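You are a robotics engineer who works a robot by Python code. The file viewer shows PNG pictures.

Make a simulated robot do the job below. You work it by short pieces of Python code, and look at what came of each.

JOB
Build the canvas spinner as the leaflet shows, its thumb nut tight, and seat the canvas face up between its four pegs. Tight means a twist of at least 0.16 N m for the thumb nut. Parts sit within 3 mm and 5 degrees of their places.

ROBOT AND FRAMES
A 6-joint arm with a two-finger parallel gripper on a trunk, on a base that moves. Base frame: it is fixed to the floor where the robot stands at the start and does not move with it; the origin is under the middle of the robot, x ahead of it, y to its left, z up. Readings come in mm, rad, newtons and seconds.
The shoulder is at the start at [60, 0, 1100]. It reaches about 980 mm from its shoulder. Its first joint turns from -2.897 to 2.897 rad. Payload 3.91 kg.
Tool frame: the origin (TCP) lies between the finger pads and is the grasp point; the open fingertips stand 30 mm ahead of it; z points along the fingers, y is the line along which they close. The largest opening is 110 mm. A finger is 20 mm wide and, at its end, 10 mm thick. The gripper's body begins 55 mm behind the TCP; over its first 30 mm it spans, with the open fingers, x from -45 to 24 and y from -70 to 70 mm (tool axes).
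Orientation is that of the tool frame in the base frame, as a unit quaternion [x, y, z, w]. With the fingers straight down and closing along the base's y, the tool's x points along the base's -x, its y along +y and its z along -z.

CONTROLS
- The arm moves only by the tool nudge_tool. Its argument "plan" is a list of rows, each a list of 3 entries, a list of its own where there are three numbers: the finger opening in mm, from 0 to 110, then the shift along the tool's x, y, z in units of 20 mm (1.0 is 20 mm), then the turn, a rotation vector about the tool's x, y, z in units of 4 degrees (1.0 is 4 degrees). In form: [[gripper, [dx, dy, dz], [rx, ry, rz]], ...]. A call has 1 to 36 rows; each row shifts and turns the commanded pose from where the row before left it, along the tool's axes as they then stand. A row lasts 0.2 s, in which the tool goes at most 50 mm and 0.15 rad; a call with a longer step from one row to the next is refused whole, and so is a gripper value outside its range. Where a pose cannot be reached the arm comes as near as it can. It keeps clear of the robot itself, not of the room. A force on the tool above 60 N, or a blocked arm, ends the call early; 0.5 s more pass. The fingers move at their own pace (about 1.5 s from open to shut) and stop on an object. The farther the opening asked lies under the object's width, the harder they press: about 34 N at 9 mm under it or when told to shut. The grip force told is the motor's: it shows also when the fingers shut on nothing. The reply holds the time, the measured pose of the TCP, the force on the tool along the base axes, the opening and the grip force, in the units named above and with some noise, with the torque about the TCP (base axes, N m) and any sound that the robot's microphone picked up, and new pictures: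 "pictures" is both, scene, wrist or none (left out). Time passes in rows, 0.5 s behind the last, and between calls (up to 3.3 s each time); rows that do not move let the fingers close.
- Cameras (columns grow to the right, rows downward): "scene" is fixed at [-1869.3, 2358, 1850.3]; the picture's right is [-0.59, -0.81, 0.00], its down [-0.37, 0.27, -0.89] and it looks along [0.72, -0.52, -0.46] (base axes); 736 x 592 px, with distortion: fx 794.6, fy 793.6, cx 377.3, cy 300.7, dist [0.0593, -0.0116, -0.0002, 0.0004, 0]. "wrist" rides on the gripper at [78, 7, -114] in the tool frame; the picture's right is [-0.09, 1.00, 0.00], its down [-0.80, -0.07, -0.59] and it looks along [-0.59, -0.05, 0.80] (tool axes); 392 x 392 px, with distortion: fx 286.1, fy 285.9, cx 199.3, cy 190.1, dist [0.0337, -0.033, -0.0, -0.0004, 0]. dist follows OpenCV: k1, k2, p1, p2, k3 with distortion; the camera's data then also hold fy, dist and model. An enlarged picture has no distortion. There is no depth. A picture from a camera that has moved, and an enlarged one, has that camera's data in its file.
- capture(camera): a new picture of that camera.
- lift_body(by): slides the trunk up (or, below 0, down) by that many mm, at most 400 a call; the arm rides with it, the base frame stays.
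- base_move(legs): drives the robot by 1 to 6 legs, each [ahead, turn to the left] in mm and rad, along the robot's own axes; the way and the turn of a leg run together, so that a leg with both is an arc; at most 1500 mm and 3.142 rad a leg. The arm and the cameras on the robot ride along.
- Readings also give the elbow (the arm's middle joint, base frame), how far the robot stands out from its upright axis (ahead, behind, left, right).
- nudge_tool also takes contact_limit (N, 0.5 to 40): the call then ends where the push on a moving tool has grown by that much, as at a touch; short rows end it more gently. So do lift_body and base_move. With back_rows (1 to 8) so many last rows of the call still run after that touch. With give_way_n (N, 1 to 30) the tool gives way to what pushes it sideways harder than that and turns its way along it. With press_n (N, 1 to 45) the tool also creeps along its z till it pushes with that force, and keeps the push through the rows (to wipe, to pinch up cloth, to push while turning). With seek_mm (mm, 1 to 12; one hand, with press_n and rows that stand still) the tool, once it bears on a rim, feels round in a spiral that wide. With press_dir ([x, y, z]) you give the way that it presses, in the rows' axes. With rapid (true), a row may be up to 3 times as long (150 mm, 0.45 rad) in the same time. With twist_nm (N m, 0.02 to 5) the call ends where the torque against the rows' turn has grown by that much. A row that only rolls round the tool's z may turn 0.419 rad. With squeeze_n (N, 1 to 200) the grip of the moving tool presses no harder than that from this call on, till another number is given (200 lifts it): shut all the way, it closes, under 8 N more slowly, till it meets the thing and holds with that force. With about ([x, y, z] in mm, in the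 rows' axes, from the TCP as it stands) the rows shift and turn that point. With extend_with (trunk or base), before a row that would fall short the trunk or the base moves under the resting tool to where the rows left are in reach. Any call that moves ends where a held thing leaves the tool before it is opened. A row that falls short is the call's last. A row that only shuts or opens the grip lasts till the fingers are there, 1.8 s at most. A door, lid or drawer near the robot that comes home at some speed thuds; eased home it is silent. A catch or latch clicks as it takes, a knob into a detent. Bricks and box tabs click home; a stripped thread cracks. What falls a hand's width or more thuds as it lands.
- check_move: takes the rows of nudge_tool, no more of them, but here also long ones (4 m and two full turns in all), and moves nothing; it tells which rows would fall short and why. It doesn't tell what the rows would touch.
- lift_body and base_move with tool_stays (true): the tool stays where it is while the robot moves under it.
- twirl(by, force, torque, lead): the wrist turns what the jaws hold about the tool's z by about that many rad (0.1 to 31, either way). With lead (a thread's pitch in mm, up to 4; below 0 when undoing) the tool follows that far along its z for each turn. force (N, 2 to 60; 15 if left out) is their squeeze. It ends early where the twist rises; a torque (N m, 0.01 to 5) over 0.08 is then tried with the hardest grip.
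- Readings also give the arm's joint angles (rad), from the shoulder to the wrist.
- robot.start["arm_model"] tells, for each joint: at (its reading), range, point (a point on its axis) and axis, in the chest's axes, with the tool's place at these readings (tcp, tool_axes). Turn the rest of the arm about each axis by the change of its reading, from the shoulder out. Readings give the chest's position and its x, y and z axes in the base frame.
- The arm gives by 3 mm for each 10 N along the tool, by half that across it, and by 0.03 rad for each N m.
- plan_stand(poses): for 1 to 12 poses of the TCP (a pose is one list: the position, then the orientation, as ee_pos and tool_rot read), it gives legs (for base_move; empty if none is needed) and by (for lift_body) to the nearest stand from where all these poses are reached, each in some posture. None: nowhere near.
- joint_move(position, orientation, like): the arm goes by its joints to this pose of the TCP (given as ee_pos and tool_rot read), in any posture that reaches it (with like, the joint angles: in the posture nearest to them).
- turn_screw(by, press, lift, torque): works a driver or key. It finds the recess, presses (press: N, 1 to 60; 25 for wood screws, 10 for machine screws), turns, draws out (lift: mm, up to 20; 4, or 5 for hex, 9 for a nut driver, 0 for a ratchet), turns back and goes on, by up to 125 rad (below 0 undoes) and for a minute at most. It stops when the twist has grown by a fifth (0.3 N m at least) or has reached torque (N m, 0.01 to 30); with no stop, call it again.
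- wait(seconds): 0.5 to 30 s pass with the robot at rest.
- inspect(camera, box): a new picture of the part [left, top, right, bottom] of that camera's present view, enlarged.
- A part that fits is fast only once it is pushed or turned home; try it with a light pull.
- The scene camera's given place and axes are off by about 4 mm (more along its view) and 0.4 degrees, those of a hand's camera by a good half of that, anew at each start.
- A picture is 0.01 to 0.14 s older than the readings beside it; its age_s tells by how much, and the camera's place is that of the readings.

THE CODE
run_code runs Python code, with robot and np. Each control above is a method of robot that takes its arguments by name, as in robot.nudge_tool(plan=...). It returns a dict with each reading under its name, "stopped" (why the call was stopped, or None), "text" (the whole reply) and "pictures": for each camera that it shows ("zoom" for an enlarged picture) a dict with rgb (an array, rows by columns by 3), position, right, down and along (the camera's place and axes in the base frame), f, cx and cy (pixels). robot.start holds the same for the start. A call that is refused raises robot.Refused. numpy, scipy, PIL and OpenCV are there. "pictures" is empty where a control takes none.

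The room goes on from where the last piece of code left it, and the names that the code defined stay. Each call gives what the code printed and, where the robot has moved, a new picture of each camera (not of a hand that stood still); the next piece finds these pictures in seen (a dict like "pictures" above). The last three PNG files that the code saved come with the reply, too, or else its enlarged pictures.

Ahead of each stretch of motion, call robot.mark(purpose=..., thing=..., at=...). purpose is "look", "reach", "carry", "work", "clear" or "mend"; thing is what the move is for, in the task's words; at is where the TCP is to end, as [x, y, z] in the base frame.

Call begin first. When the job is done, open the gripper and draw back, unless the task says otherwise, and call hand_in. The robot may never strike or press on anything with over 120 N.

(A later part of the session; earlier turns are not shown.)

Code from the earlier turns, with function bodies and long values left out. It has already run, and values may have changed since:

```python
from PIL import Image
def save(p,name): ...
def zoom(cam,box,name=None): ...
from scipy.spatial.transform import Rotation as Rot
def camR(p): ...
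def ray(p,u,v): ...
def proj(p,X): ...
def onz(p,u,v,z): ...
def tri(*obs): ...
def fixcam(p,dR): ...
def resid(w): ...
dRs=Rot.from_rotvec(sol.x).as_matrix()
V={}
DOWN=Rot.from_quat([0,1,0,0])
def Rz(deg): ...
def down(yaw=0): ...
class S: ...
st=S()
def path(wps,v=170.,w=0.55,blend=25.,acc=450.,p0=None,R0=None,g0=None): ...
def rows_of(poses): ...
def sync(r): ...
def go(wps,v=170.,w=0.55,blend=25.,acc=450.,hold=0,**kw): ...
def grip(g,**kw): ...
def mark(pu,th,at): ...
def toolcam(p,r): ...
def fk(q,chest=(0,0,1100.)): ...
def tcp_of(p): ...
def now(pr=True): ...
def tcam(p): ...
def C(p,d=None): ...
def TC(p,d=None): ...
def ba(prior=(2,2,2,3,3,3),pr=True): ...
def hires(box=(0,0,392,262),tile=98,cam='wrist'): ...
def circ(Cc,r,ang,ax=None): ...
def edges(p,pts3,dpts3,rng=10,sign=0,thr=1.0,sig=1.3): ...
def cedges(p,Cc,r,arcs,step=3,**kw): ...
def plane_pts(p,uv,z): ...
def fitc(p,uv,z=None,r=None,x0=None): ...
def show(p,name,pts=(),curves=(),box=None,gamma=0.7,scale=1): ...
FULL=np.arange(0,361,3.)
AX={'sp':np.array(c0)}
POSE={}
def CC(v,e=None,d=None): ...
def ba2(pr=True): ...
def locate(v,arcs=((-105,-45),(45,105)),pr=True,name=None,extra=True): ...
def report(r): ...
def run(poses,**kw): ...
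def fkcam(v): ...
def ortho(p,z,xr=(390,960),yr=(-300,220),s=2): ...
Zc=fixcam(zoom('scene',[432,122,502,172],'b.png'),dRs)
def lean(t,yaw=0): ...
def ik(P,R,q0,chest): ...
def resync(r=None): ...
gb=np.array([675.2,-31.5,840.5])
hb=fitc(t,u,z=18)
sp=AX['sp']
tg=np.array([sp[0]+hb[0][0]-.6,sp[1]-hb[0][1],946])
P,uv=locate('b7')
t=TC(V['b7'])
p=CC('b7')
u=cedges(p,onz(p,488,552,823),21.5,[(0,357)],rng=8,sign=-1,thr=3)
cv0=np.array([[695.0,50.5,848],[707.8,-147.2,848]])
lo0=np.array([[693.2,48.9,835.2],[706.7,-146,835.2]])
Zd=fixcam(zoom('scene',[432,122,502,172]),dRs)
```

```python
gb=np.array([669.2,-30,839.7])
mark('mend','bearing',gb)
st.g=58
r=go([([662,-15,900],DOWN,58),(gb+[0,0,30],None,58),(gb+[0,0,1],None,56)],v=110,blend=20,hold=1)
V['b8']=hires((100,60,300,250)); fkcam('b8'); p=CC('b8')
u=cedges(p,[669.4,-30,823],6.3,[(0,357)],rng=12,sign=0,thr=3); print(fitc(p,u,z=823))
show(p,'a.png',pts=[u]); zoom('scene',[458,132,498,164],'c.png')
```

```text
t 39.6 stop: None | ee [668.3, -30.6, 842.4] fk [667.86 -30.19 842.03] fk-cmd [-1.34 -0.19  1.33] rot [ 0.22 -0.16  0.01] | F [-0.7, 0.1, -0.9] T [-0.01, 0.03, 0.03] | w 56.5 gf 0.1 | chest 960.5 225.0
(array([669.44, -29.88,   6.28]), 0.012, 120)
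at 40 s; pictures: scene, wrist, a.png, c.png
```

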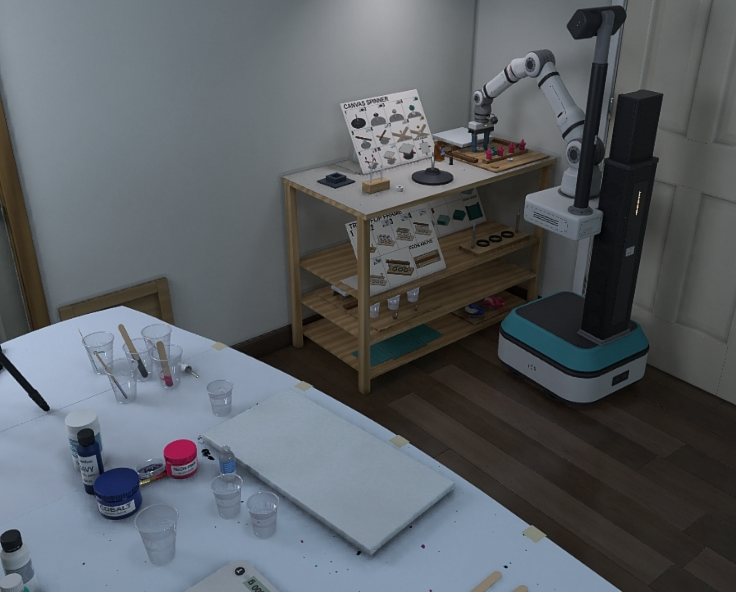

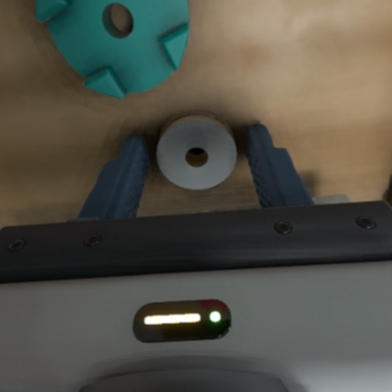

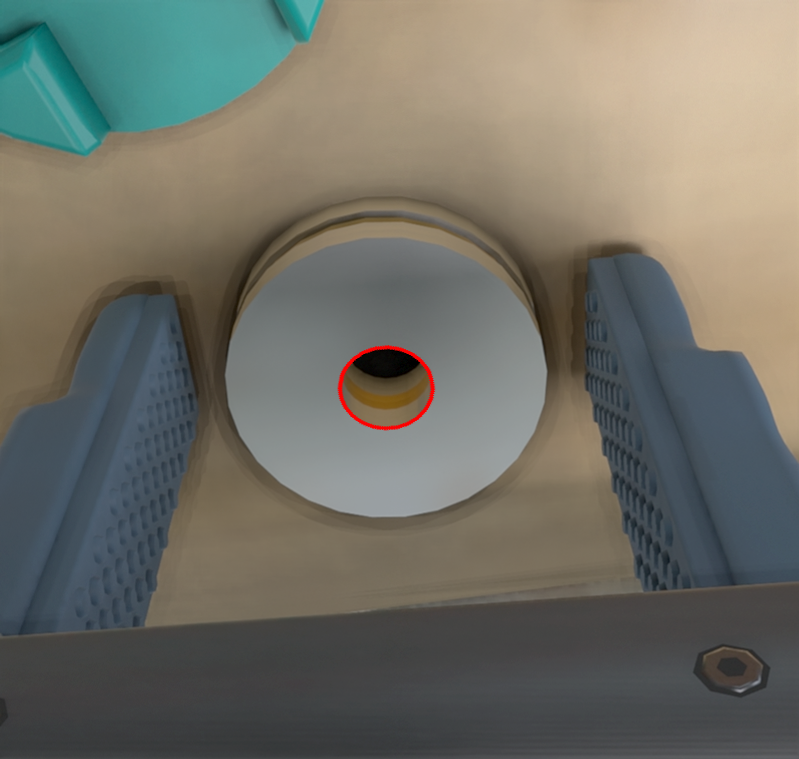

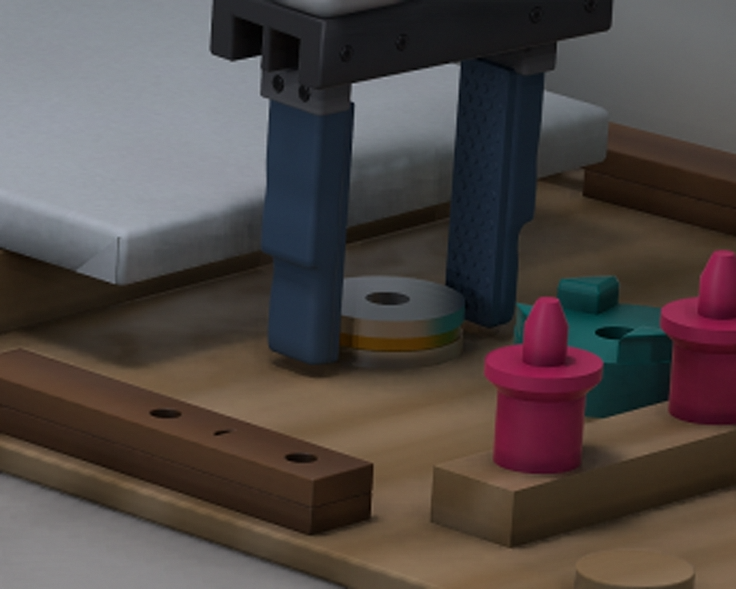

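```python
st.p=st.p+[-1.0,-0.2,1.3]; st.R=Rot.from_rotvec(np.radians([0.15,-0.15,0]))*st.R
gb=np.array([669.4,-30,839.6])
run([(gb,DOWN,52),(gb,DOWN,0)],squeeze_n=40)
r=go([(gb+[-1,0,25],None,0)],v=30,hold=3)
V['b9']=hires((100,60,300,250)); t=TC(V['b9'])
u=cedges(t,[0,0,17],6.3,[(0,357)],rng=12,sign=0,thr=3); print(fitc(t,u,z=16.6),fitc(t,u,r=6.28,x0=[0,0,17]))
show(t,'a.png',pts=[u]); zoom('scene',[458,128,498,160],'c.png')
```

```text
t 41.7 stop: None | ee [670.3, -30.0, 839.5] fk [669.31 -30.2  839.74] fk-cmd [-0.09 -0.2   0.14] rot [-0.08  0.2   0.07] | F [1.0, 0.2, -0.4] T [0.02, 0.01, 0.01] | w 41.3 gf 33.5 | chest 960.5 225.0
t 43.3 stop: None | ee [669.3, -31.0, 863.3] fk [669.19 -31.42 863.85] fk-cmd [ 0.79 -1.42 -0.75] rot [-0.08  0.2   0.07] | F [0.2, 0.0, -1.7] T [-0.01, 0.0, 0.01] | w 41.3 gf 34.0 | chest 960.5 225.0
    {'mean force': [0.17, 0.27, -1.29]}
(array([ 0.85, -0.  ,  6.28]), 0.027, 120) (array([ 0.87, -0.  , 16.56]), 0.024, 120)
at 43 s; pictures: scene, wrist, a.png, c.png
```

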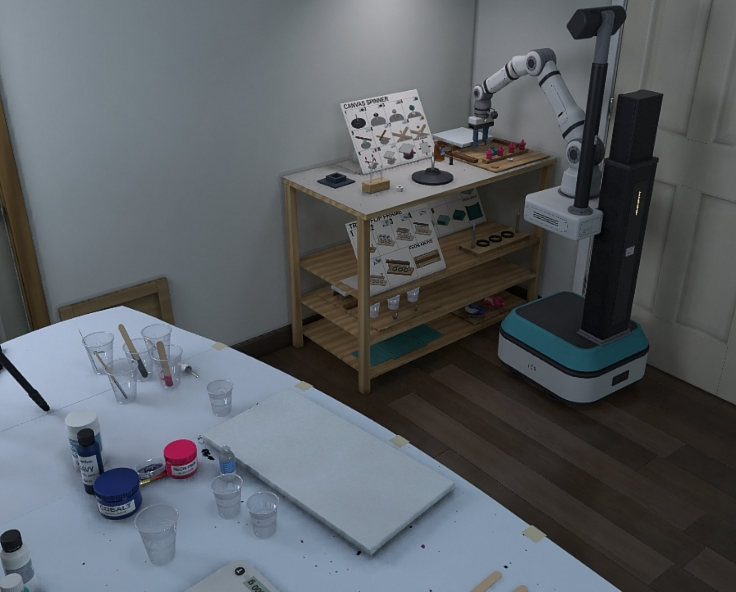

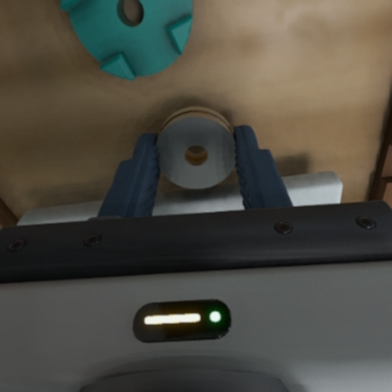

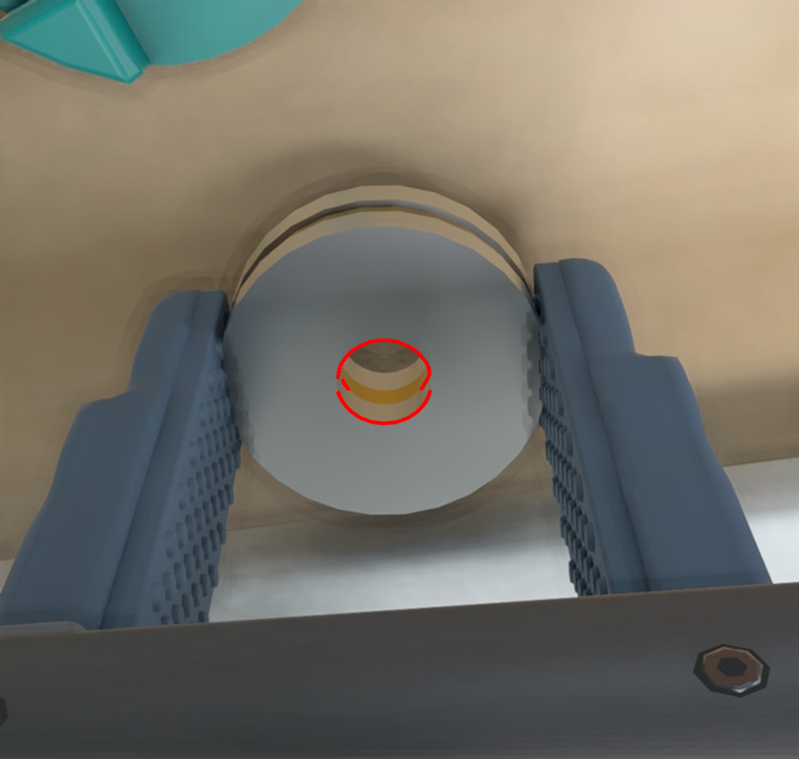

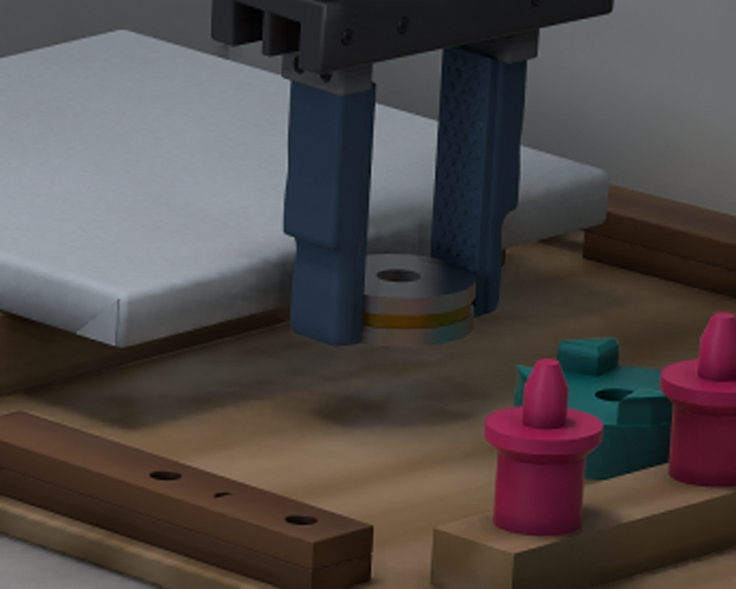

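```python
tg=np.array([sp[0]+0.85-.6,sp[1],945])
mark('carry','bearing',[tg[0],tg[1],870])
r=go([([660,-20,935],None,0),([545,300,985],None,0),(tg+[0,0,30],None,0),(tg,None,0)],v=150,acc=250,blend=35,hold=2)
def look_sp(v,hz,hr,arcs=((-105,-45),(45,105)),sign=0):
    V[v]=hires(); P,uv=locate(v,arcs); p=CC(v); t=TC(V[v])
    u=cedges(t,[0,0,hz],hr,[(0,357)],rng=12,sign=sign,thr=3); h=fitc(t,u,z=hz); print('hole in tool',h,fitc(t,u,r=hr,x0=[0,0,hz])[0])
    R=tcp_of(V[v])[1]; H=P+R.apply([h[0][0],h[0][1],hz]); print('hole - spindle',H[:2]-AX['sp'],'hole top z',H[2])
    show(p,'a.png',pts=[uv,u],curves=[circ(list(AX['sp'])+[z],r_,FULL) for r_,z in ((34,824.9),(3,909))],box=(300,0,1300,800))
    return H[:2]-AX['sp']
e=look_sp('b10',16.6,6.28)
```

```text
t 48.0 stop: None | ee [523.4, 357.7, 943.1] fk [523.14 356.97 944.81] fk-cmd [ 2.52 -2.75 -0.19] rot [-0.04  0.22 -0.05] | F [0.1, 0.2, -0.5] T [0.03, -0.01, -0.01] | w 41.3 gf 33.6 | chest 960.5 225.0
    {'mean force': [0.05, -0.08, -0.91]}
vision tcp [523.34 357.49 944.86] corr [-0.3   0.33 -0.46  0.18  0.23  0.03] n 77 med 0.052101432450584184 | minus cmd [ 2.72 -2.22 -0.14]
hole in tool (array([0.81, 0.  , 6.3 ]), 0.013, 118) [ 1.01  0.02 16.25]
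hole - spindle [ 2.12 -2.23] hole top z 928.2651833857262
at 48 s; pictures: scene, wrist, a.png
```

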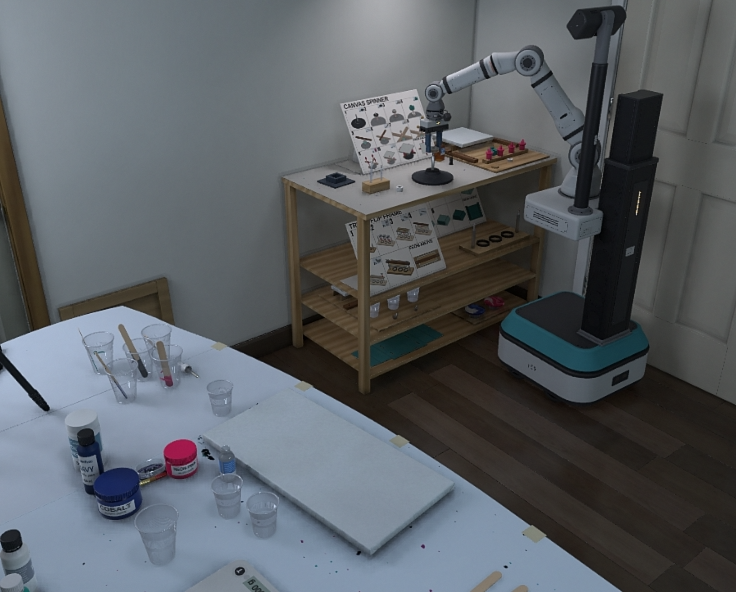

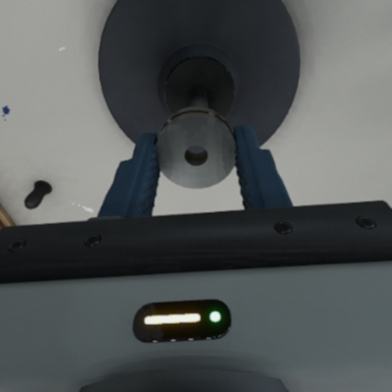

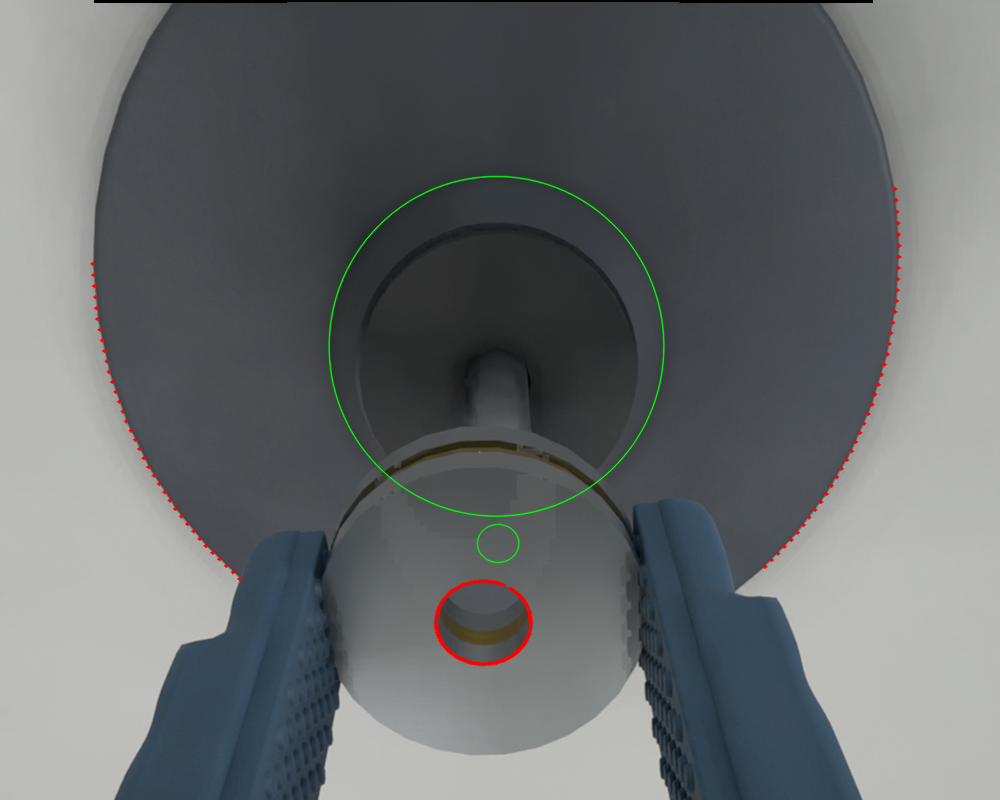

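```python
tg=st.p+[-e[0],-e[1],0]
r=go([(tg+[0,0,-1.5],None,0),([tg[0],tg[1],928],None,0)],v=20,blend=2,contact_limit=5,hold=1)
e=look_sp('b11',16.6,6.28)
```

```text
t 49.4 stop: None | ee [519.5, 362.8, 926.7] fk [520.18 362.36 927.13] fk-cmd [ 1.68  0.41 -0.87] rot [-0.09  0.11  0.01] | F [0.5, -0.7, -1.0] T [-0.04, 0.02, -0.03] | w 41.3 gf 34.1 | chest 960.5 225.0
vision tcp [520.47 362.58 927.38] corr [-0.68  0.39  0.97  0.19  0.13  0.03] n 75 med 0.05648197403979793 | minus cmd [ 1.96  0.63 -0.62]
hole in tool (array([0.8 , 0.  , 6.29]), 0.014, 120) [ 0.92  0.02 16.38]
hole - spindle [-0.77  2.81] hole top z 910.7844808449468
at 49 s; pictures: scene, wrist, a.png
```

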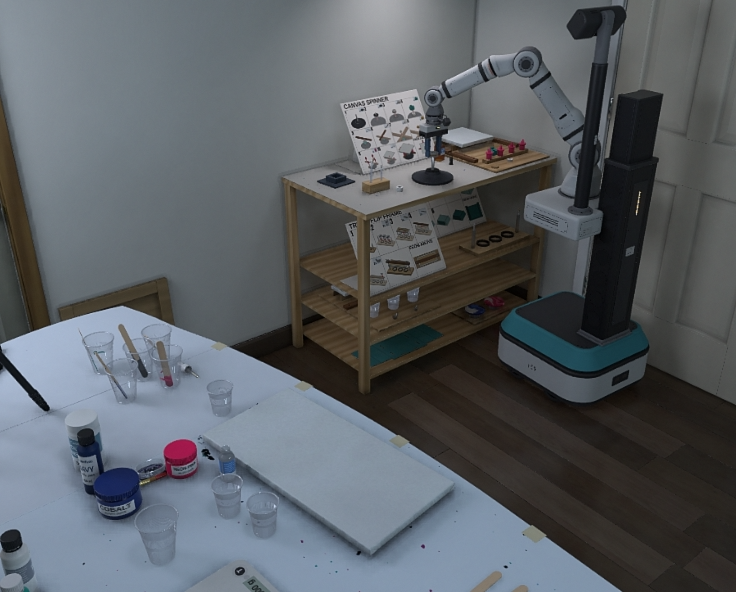

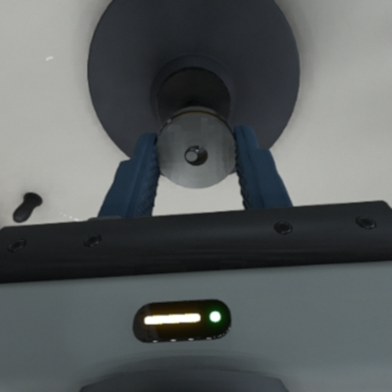

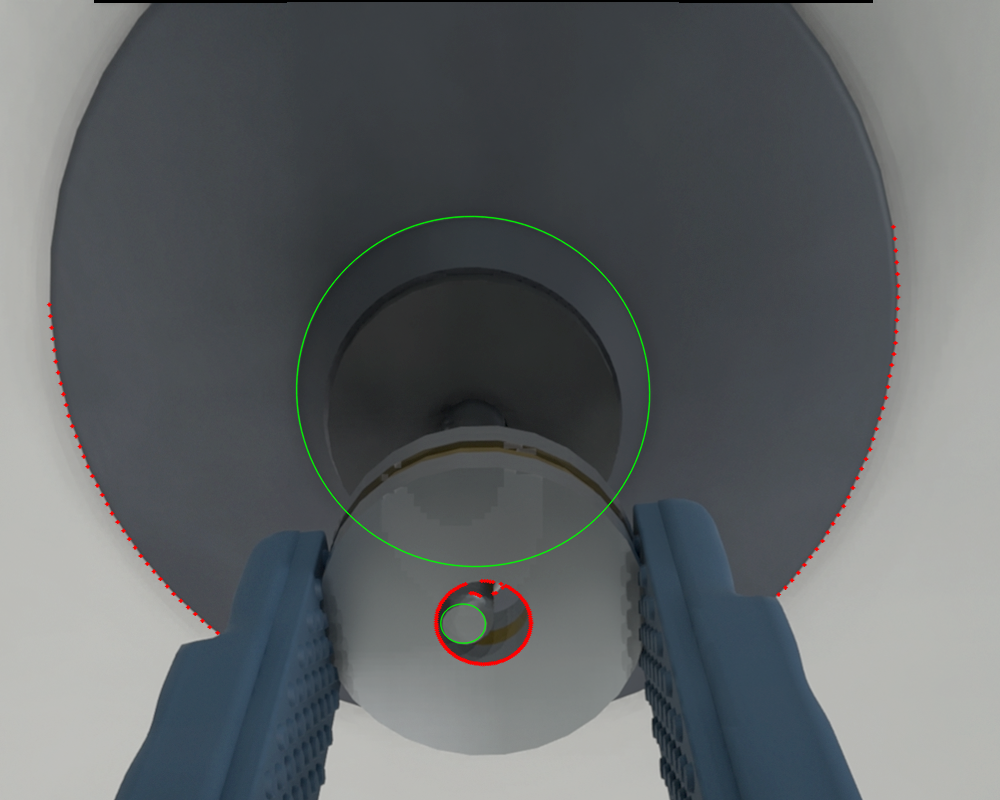

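```python
tg=st.p+[-e[0],-e[1],0]
r=run([(tg,DOWN,0)]*3)
e=look_sp('b12',16.6,6.28)
```

```text
t 50.1 stop: None | ee [520.7, 358.5, 926.3] fk [521.07 359.05 926.5 ] fk-cmd [ 1.79 -0.08 -1.5 ] rot [ 0.03  0.13 -0.05] | F [-0.5, 0.4, -1.5] T [-0.02, 0.02, 0.04] | w 41.3 gf 33.2 | chest 960.5 225.0
    {'mean force': [-0.16, 0.12, -1.2]}
vision tcp [520.89 359.51 926.83] corr [-1.19 -0.28 -0.63 -0.03  0.46 -0.04] n 77 med 0.05031095560887877 | minus cmd [ 1.61  0.38 -1.17]
hole in tool (array([0.81, 0.  , 6.29]), 0.013, 120) [ 0.97  0.02 16.31]
hole - spindle [-0.33 -0.23] hole top z 910.2342728886622
at 50 s; pictures: scene, wrist, a.png
```

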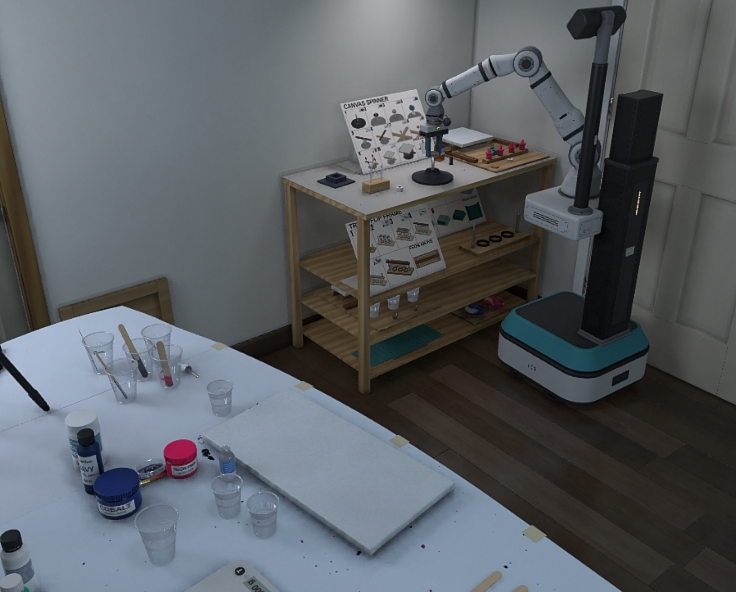

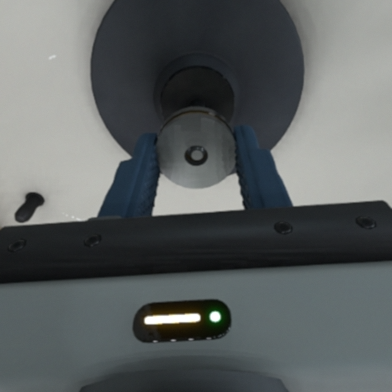

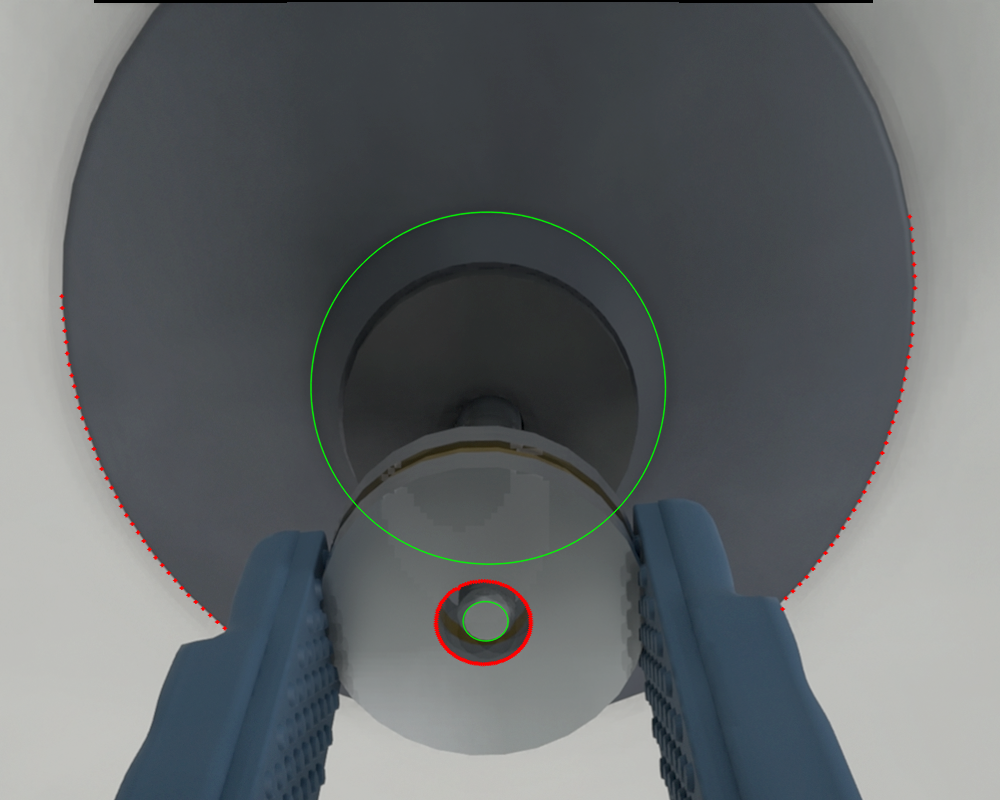

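```python
tg=st.p+[0.4,0.4,0]; tg[2]=870.0
r=go([(tg+[0,0,55],None,0),(tg,None,0)],v=40,blend=2,contact_limit=9)
zoom('scene',[408,140,458,188],'b.png')
```

```text
t 53.0 stop: None | ee [521.5, 359.1, 869.4] fk [520.36 358.67 868.68] fk-cmd [ 0.68 -0.86 -1.32] rot [-0.01  0.24  0.08] | F [-2.1, 3.7, -0.4] T [0.06, -0.02, 0.0] | w 41.3 gf 34.0 | chest 960.5 225.0
at 53 s; pictures: scene, wrist, b.png
```

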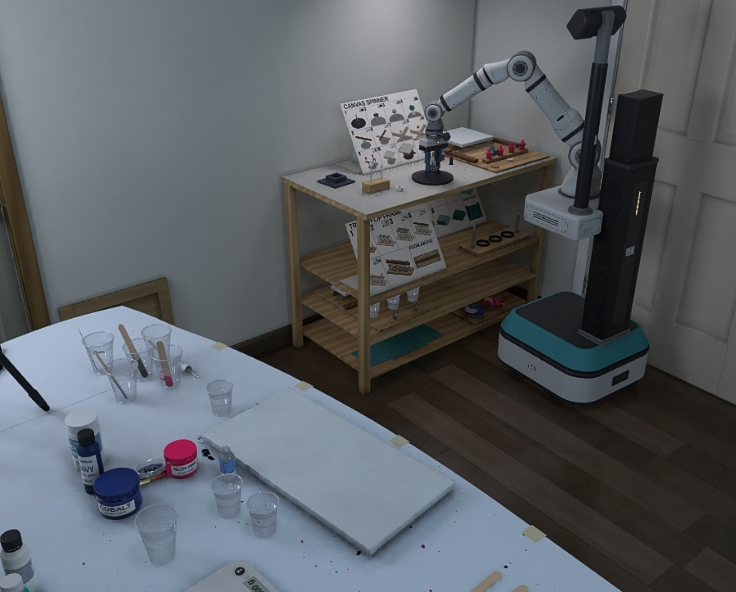

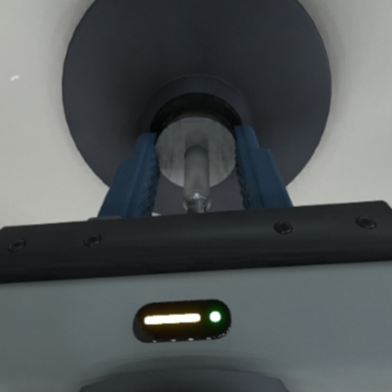

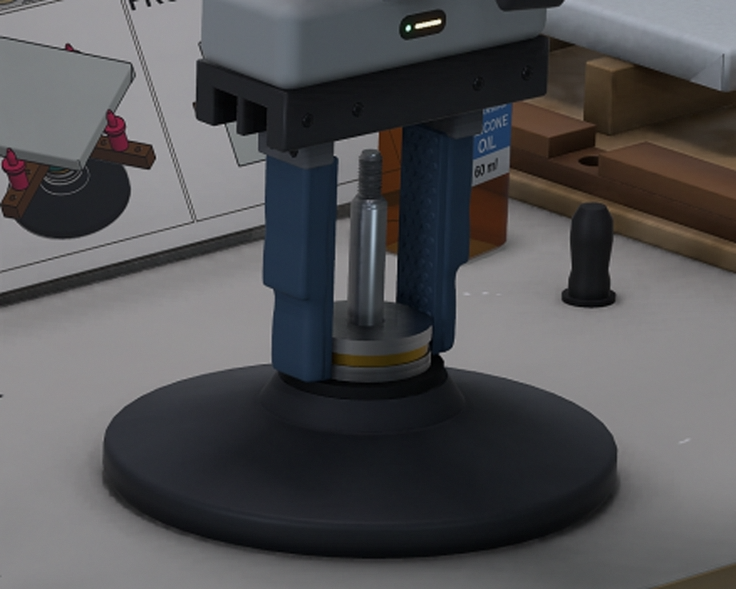

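```python
Sm=hires((280,135,562,385),tile=110,cam='scene'); print(Sm['rgb'].shape)
im=(255*(Sm['rgb']/255.)**.75).astype(np.uint8); h=im.shape[0]
Image.fromarray(im[:h//2+40]).save('a.png'); Image.fromarray(im[h//2-40:]).save('b.png')
p=CC('b5'); print('front batten',onz(p,218,820,808),onz(p,1257,742,808))
Zd=fixcam(zoom('scene',[430,128,470,160]),dRs); show(Zd,'c.png',gamma=.5,scale=1.5)
```

```text
(1337, 1655, 3)
front batten [ 758.78 -155.56  808.  ] [741.66  63.85 808.  ]
at 53 s; pictures: a.png, b.png, c.png
```

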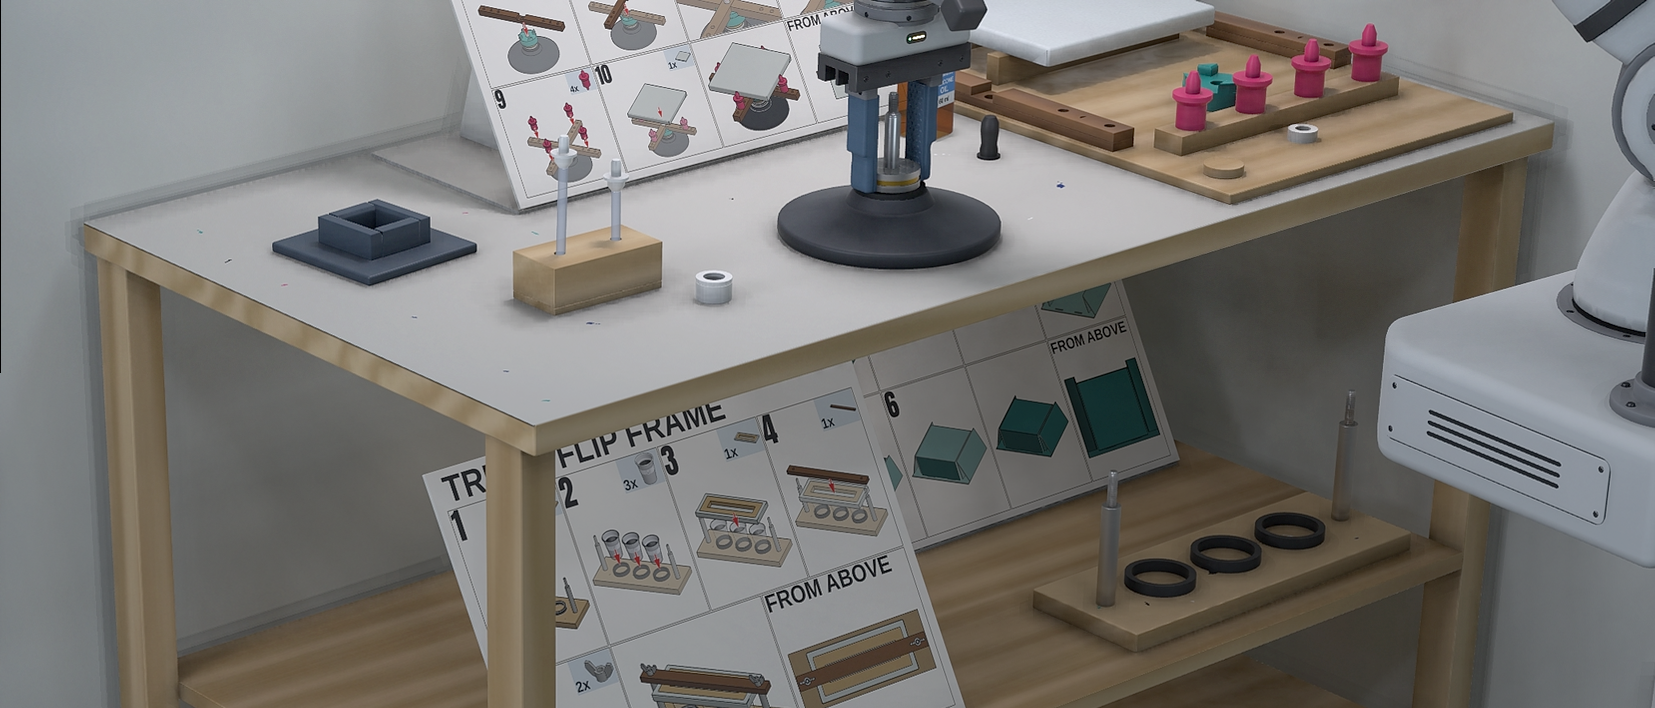

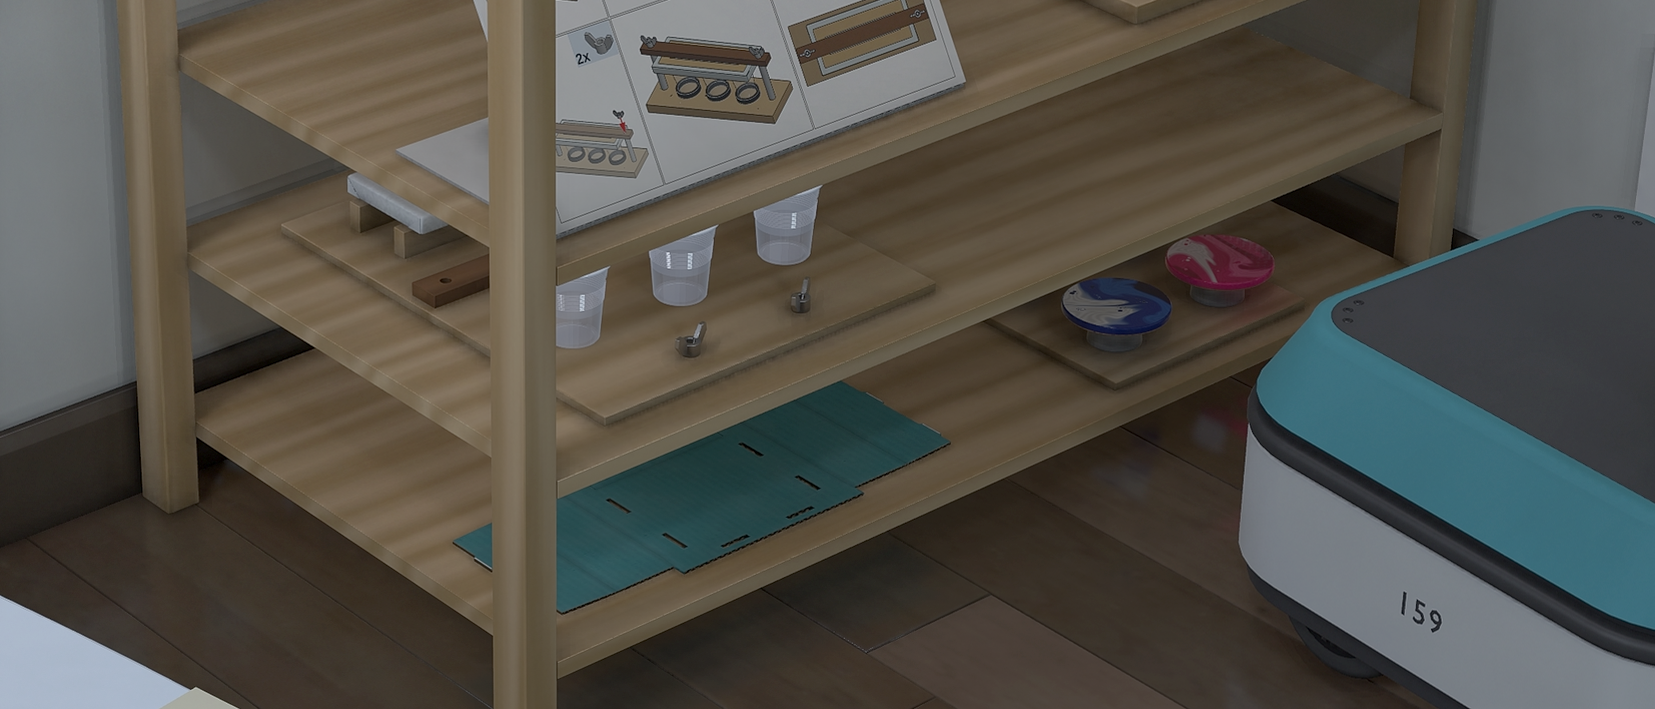

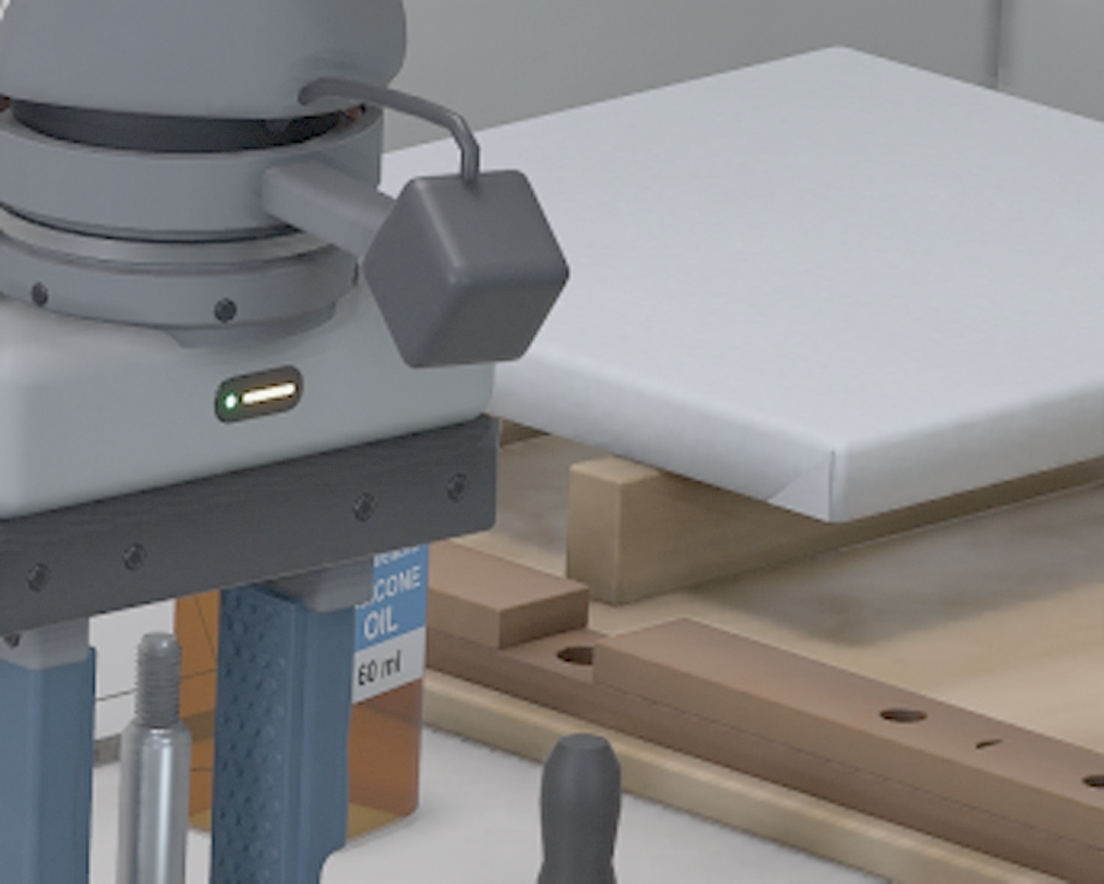

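```python
p5,p6,p7=CC('b5'),CC('b6'),CC('b7')
print('hole',tri((p5,516,284),(p7,280,272)))
print('lug inner corners base',tri((p5,302,222),(p7,186,235)),tri((p5,481,420),(p7,270,358)),tri((p5,706,347),(p7,364,313)))
for z in (826,828,830):
    print(z,[fitc(p_,cedges(p_,[602,-54,z],6.4,arc,rng=14,thr=2),z=z)[0] for p_,arc in ((p5,[(0,357)]),(p7,[(0,357)]))])
def ortho2(p,z,c,h=45,s=8):
    return ortho(p,z,(c[0]-h,c[0]+h),(c[1]-h,c[1]+h),s)
im=np.hstack([ortho2(p7,836,(602,-54)),ortho2(p5,836,(602,-54))]); im=(255*(im/255.)**.7).astype(np.uint8); Image.fromarray(im).save('a.png')
```

```text
hole (array([602.63, -54.95, 825.23]), [0.01, 0.01])
lug inner corners base (array([593.8 , -69.87, 827.47]), [0.18, 0.18]) (array([619.03, -62.49, 825.79]), [0.41, 0.41]) (array([611.67, -39.73, 824.96]), [0.8, 0.8])
826 [array([602.31, -54.71,   6.18]), array([602.5 , -54.62,   6.26])]
828 [array([600.51, -54.18,   6.04]), array([602.08, -53.73,   6.21])]
830 [array([598.79, -53.4 ,   5.6 ]), array([601.67, -52.84,   6.16])]
at 53 s; pictures: a.png
```

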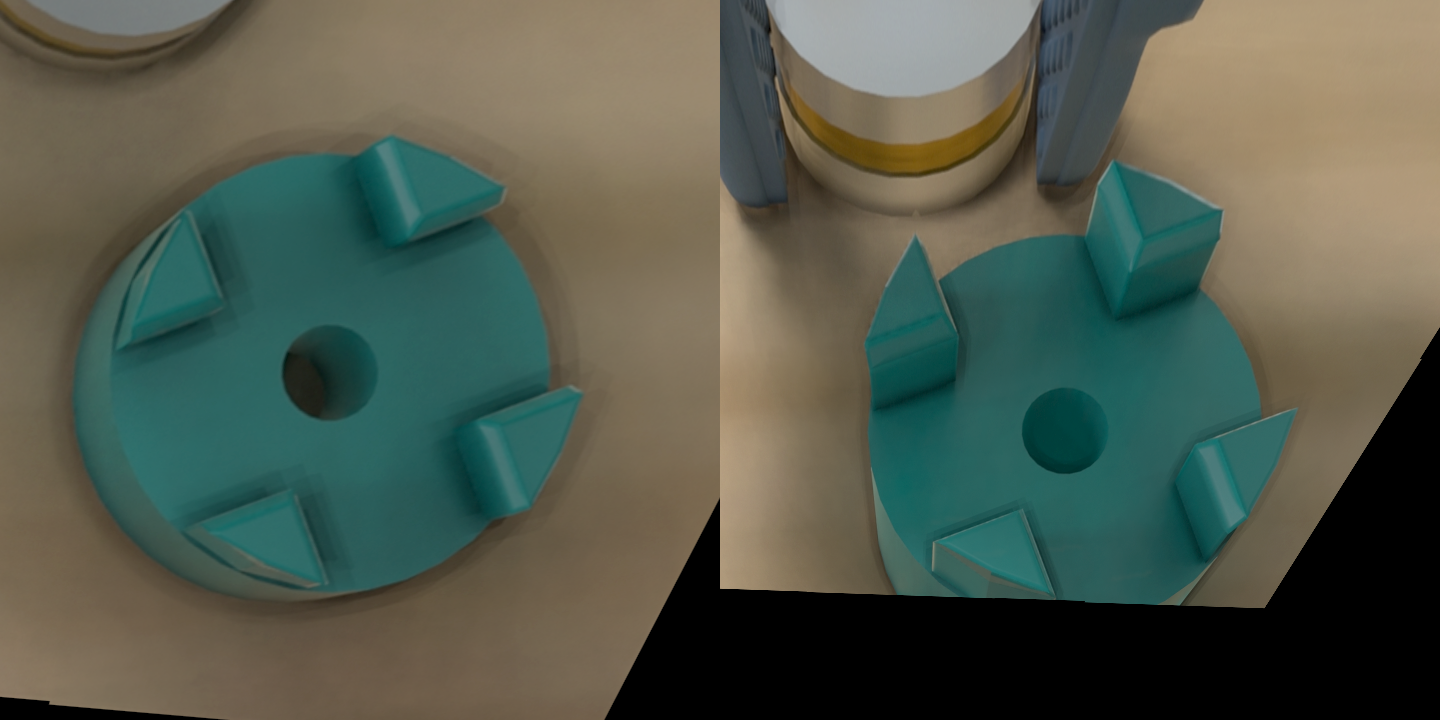

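```python
mark('clear','bearing',[st.p[0],st.p[1],960])
grip(54)
gh=np.array([602.4,-54.7,840.2])
mark('reach','hub',gh)
r=go([([st.p[0],st.p[1],962],None,60),([540,280,985],down(4),76),(gh+[0,20,105],down(20),76),(gh+[0,0,60],down(20),76),(gh+[0,0,1.5],down(20),76)],blend=35,acc=300,hold=2)
V['h1']=hires(); fkcam('h1'); p=CC('h1'); t=TC(V['h1'])
u=cedges(p,[602.4,-54.7,826],6.3,[(0,357)],rng=14,thr=2); print(fitc(p,u,z=826))
show(p,'a.png',pts=[u])
```

```text
t 54.2 stop: None | ee [520.8, 357.9, 869.0] fk [521.08 357.14 868.57] fk-cmd [ 1.4  -2.39 -1.43] rot [-0.27 -0.18  0.02] | F [0.4, -0.7, 2.4] T [0.03, 0.0, -0.01] | w 54.2 gf 0.0 | chest 960.6 225.0
    {'mean force': [-0.42, 0.17, 0.75]}
t 58.9 stop: None | ee [604.6, -56.5, 843.6] fk [604.5  -56.27 842.9 ] fk-cmd [ 2.1  -1.57  1.2 ] rot [ 0.01  0.08 -0.17] | F [-0.5, 0.2, 0.2] T [-0.02, 0.01, -0.01] | w 76.5 gf 0.1 | chest 960.5 225.0
    {'mean force': [-0.01, -0.12, -0.28]}
(array([601.65, -55.95,   6.22]), 0.02, 120)
at 59 s; pictures: scene, wrist, a.png
```

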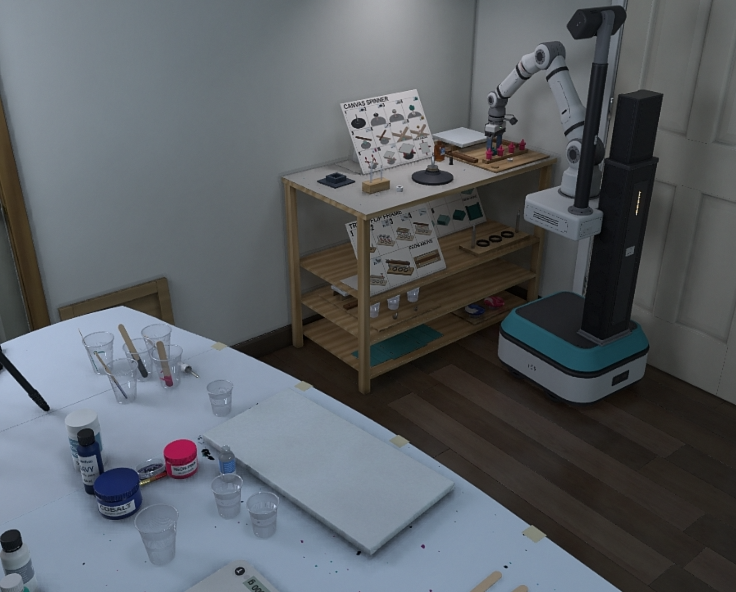

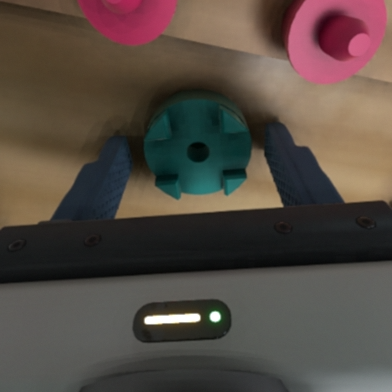

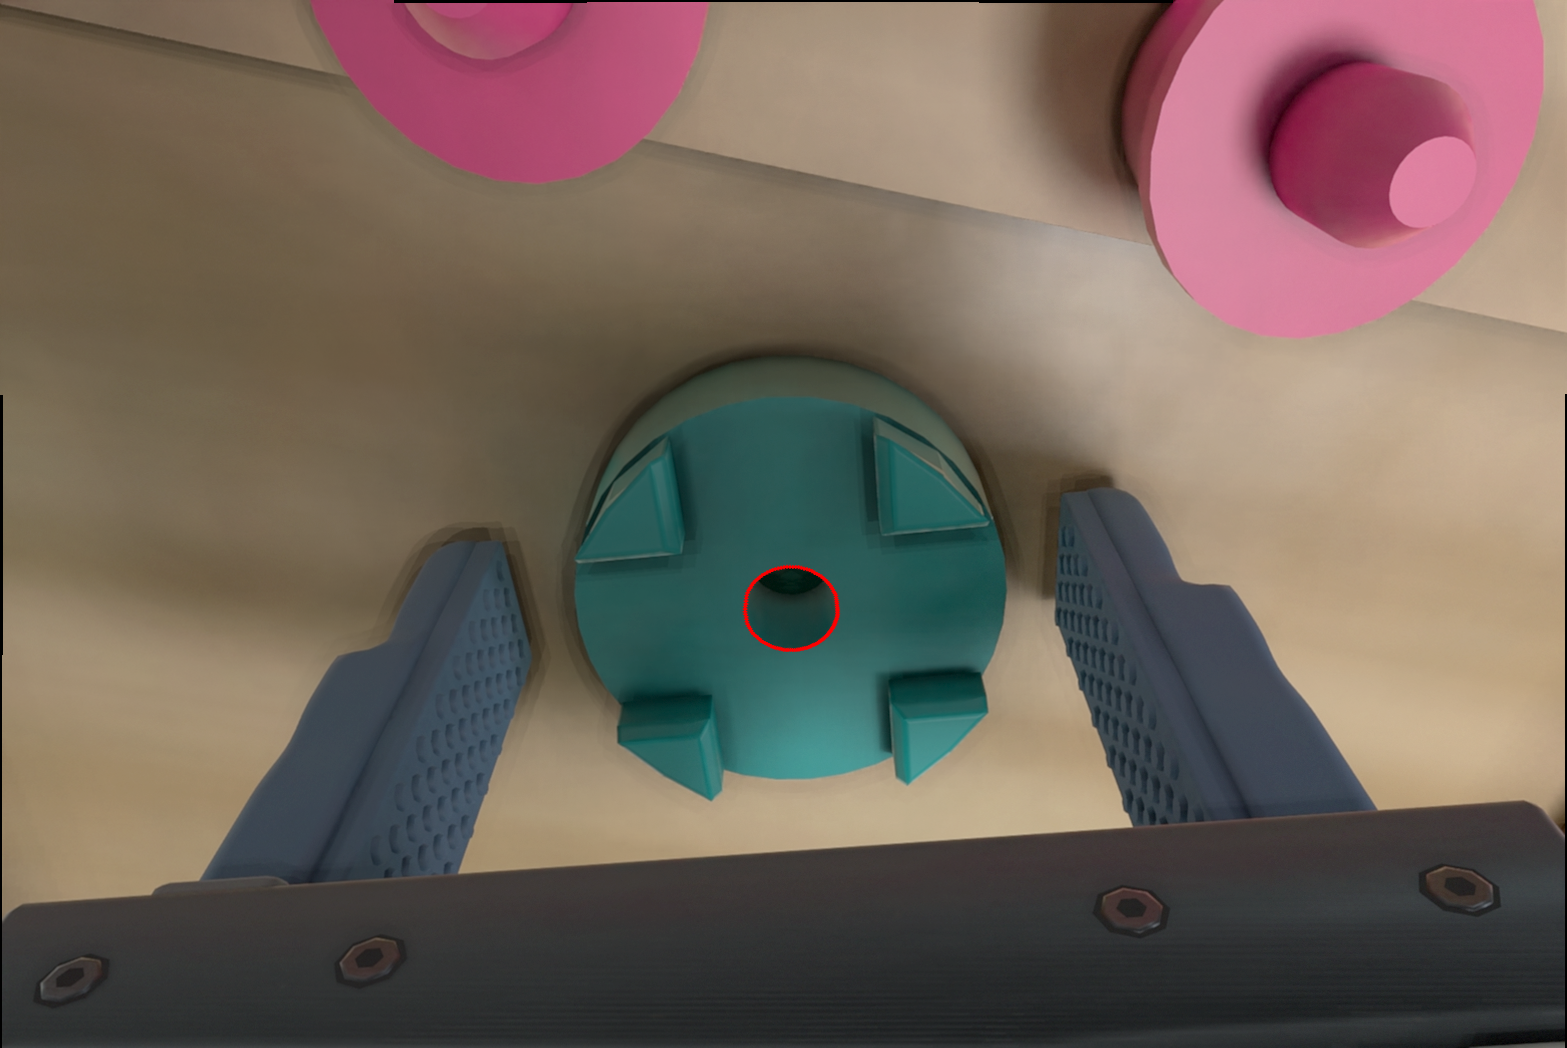

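```python
st.p=st.p+[2.0,-0.6,0.6]
gh=np.array([601.9,-55.4,840.0])
run([(gh,down(20),68),(gh,down(20),0)],squeeze_n=40)
V['h2']=hires(); fkcam('h2'); p=CC('h2'); t=TC(V['h2'])
zt=tcp_of(V['h2'])[0][2]+POSE['h2'][2]-826; print(zt)
u=cedges(t,[0,0,zt],6.3,[(0,357)],rng=14,thr=2); print(fitc(t,u,z=zt),fitc(t,u,r=6.25,x0=[0,0,14]))
im=np.hstack([ortho(t,zt,(-40,40),(-40,40),9),ortho(t,zt-8,(-40,40),(-40,40),9)]); Image.fromarray((255*(im/255.)**.7).astype(np.uint8)).save('a.png')
```

```text
t 60.2 stop: None | ee [602.8, -55.0, 840.1] fk [601.64 -55.98 840.74] fk-cmd [-0.26 -0.58  0.74] rot [ 0.01  0.14 -0.28] | F [0.3, -0.2, 0.0] T [-0.02, -0.01, 0.07] | w 54.5 gf 33.5 | chest 960.5 225.0
14.855750586767272
(array([0.2 , 0.07, 6.23]), 0.015, 111) (array([-0.06,  0.04, 15.3 ]), 0.015, 111)
at 60 s; pictures: scene, wrist, a.png
```

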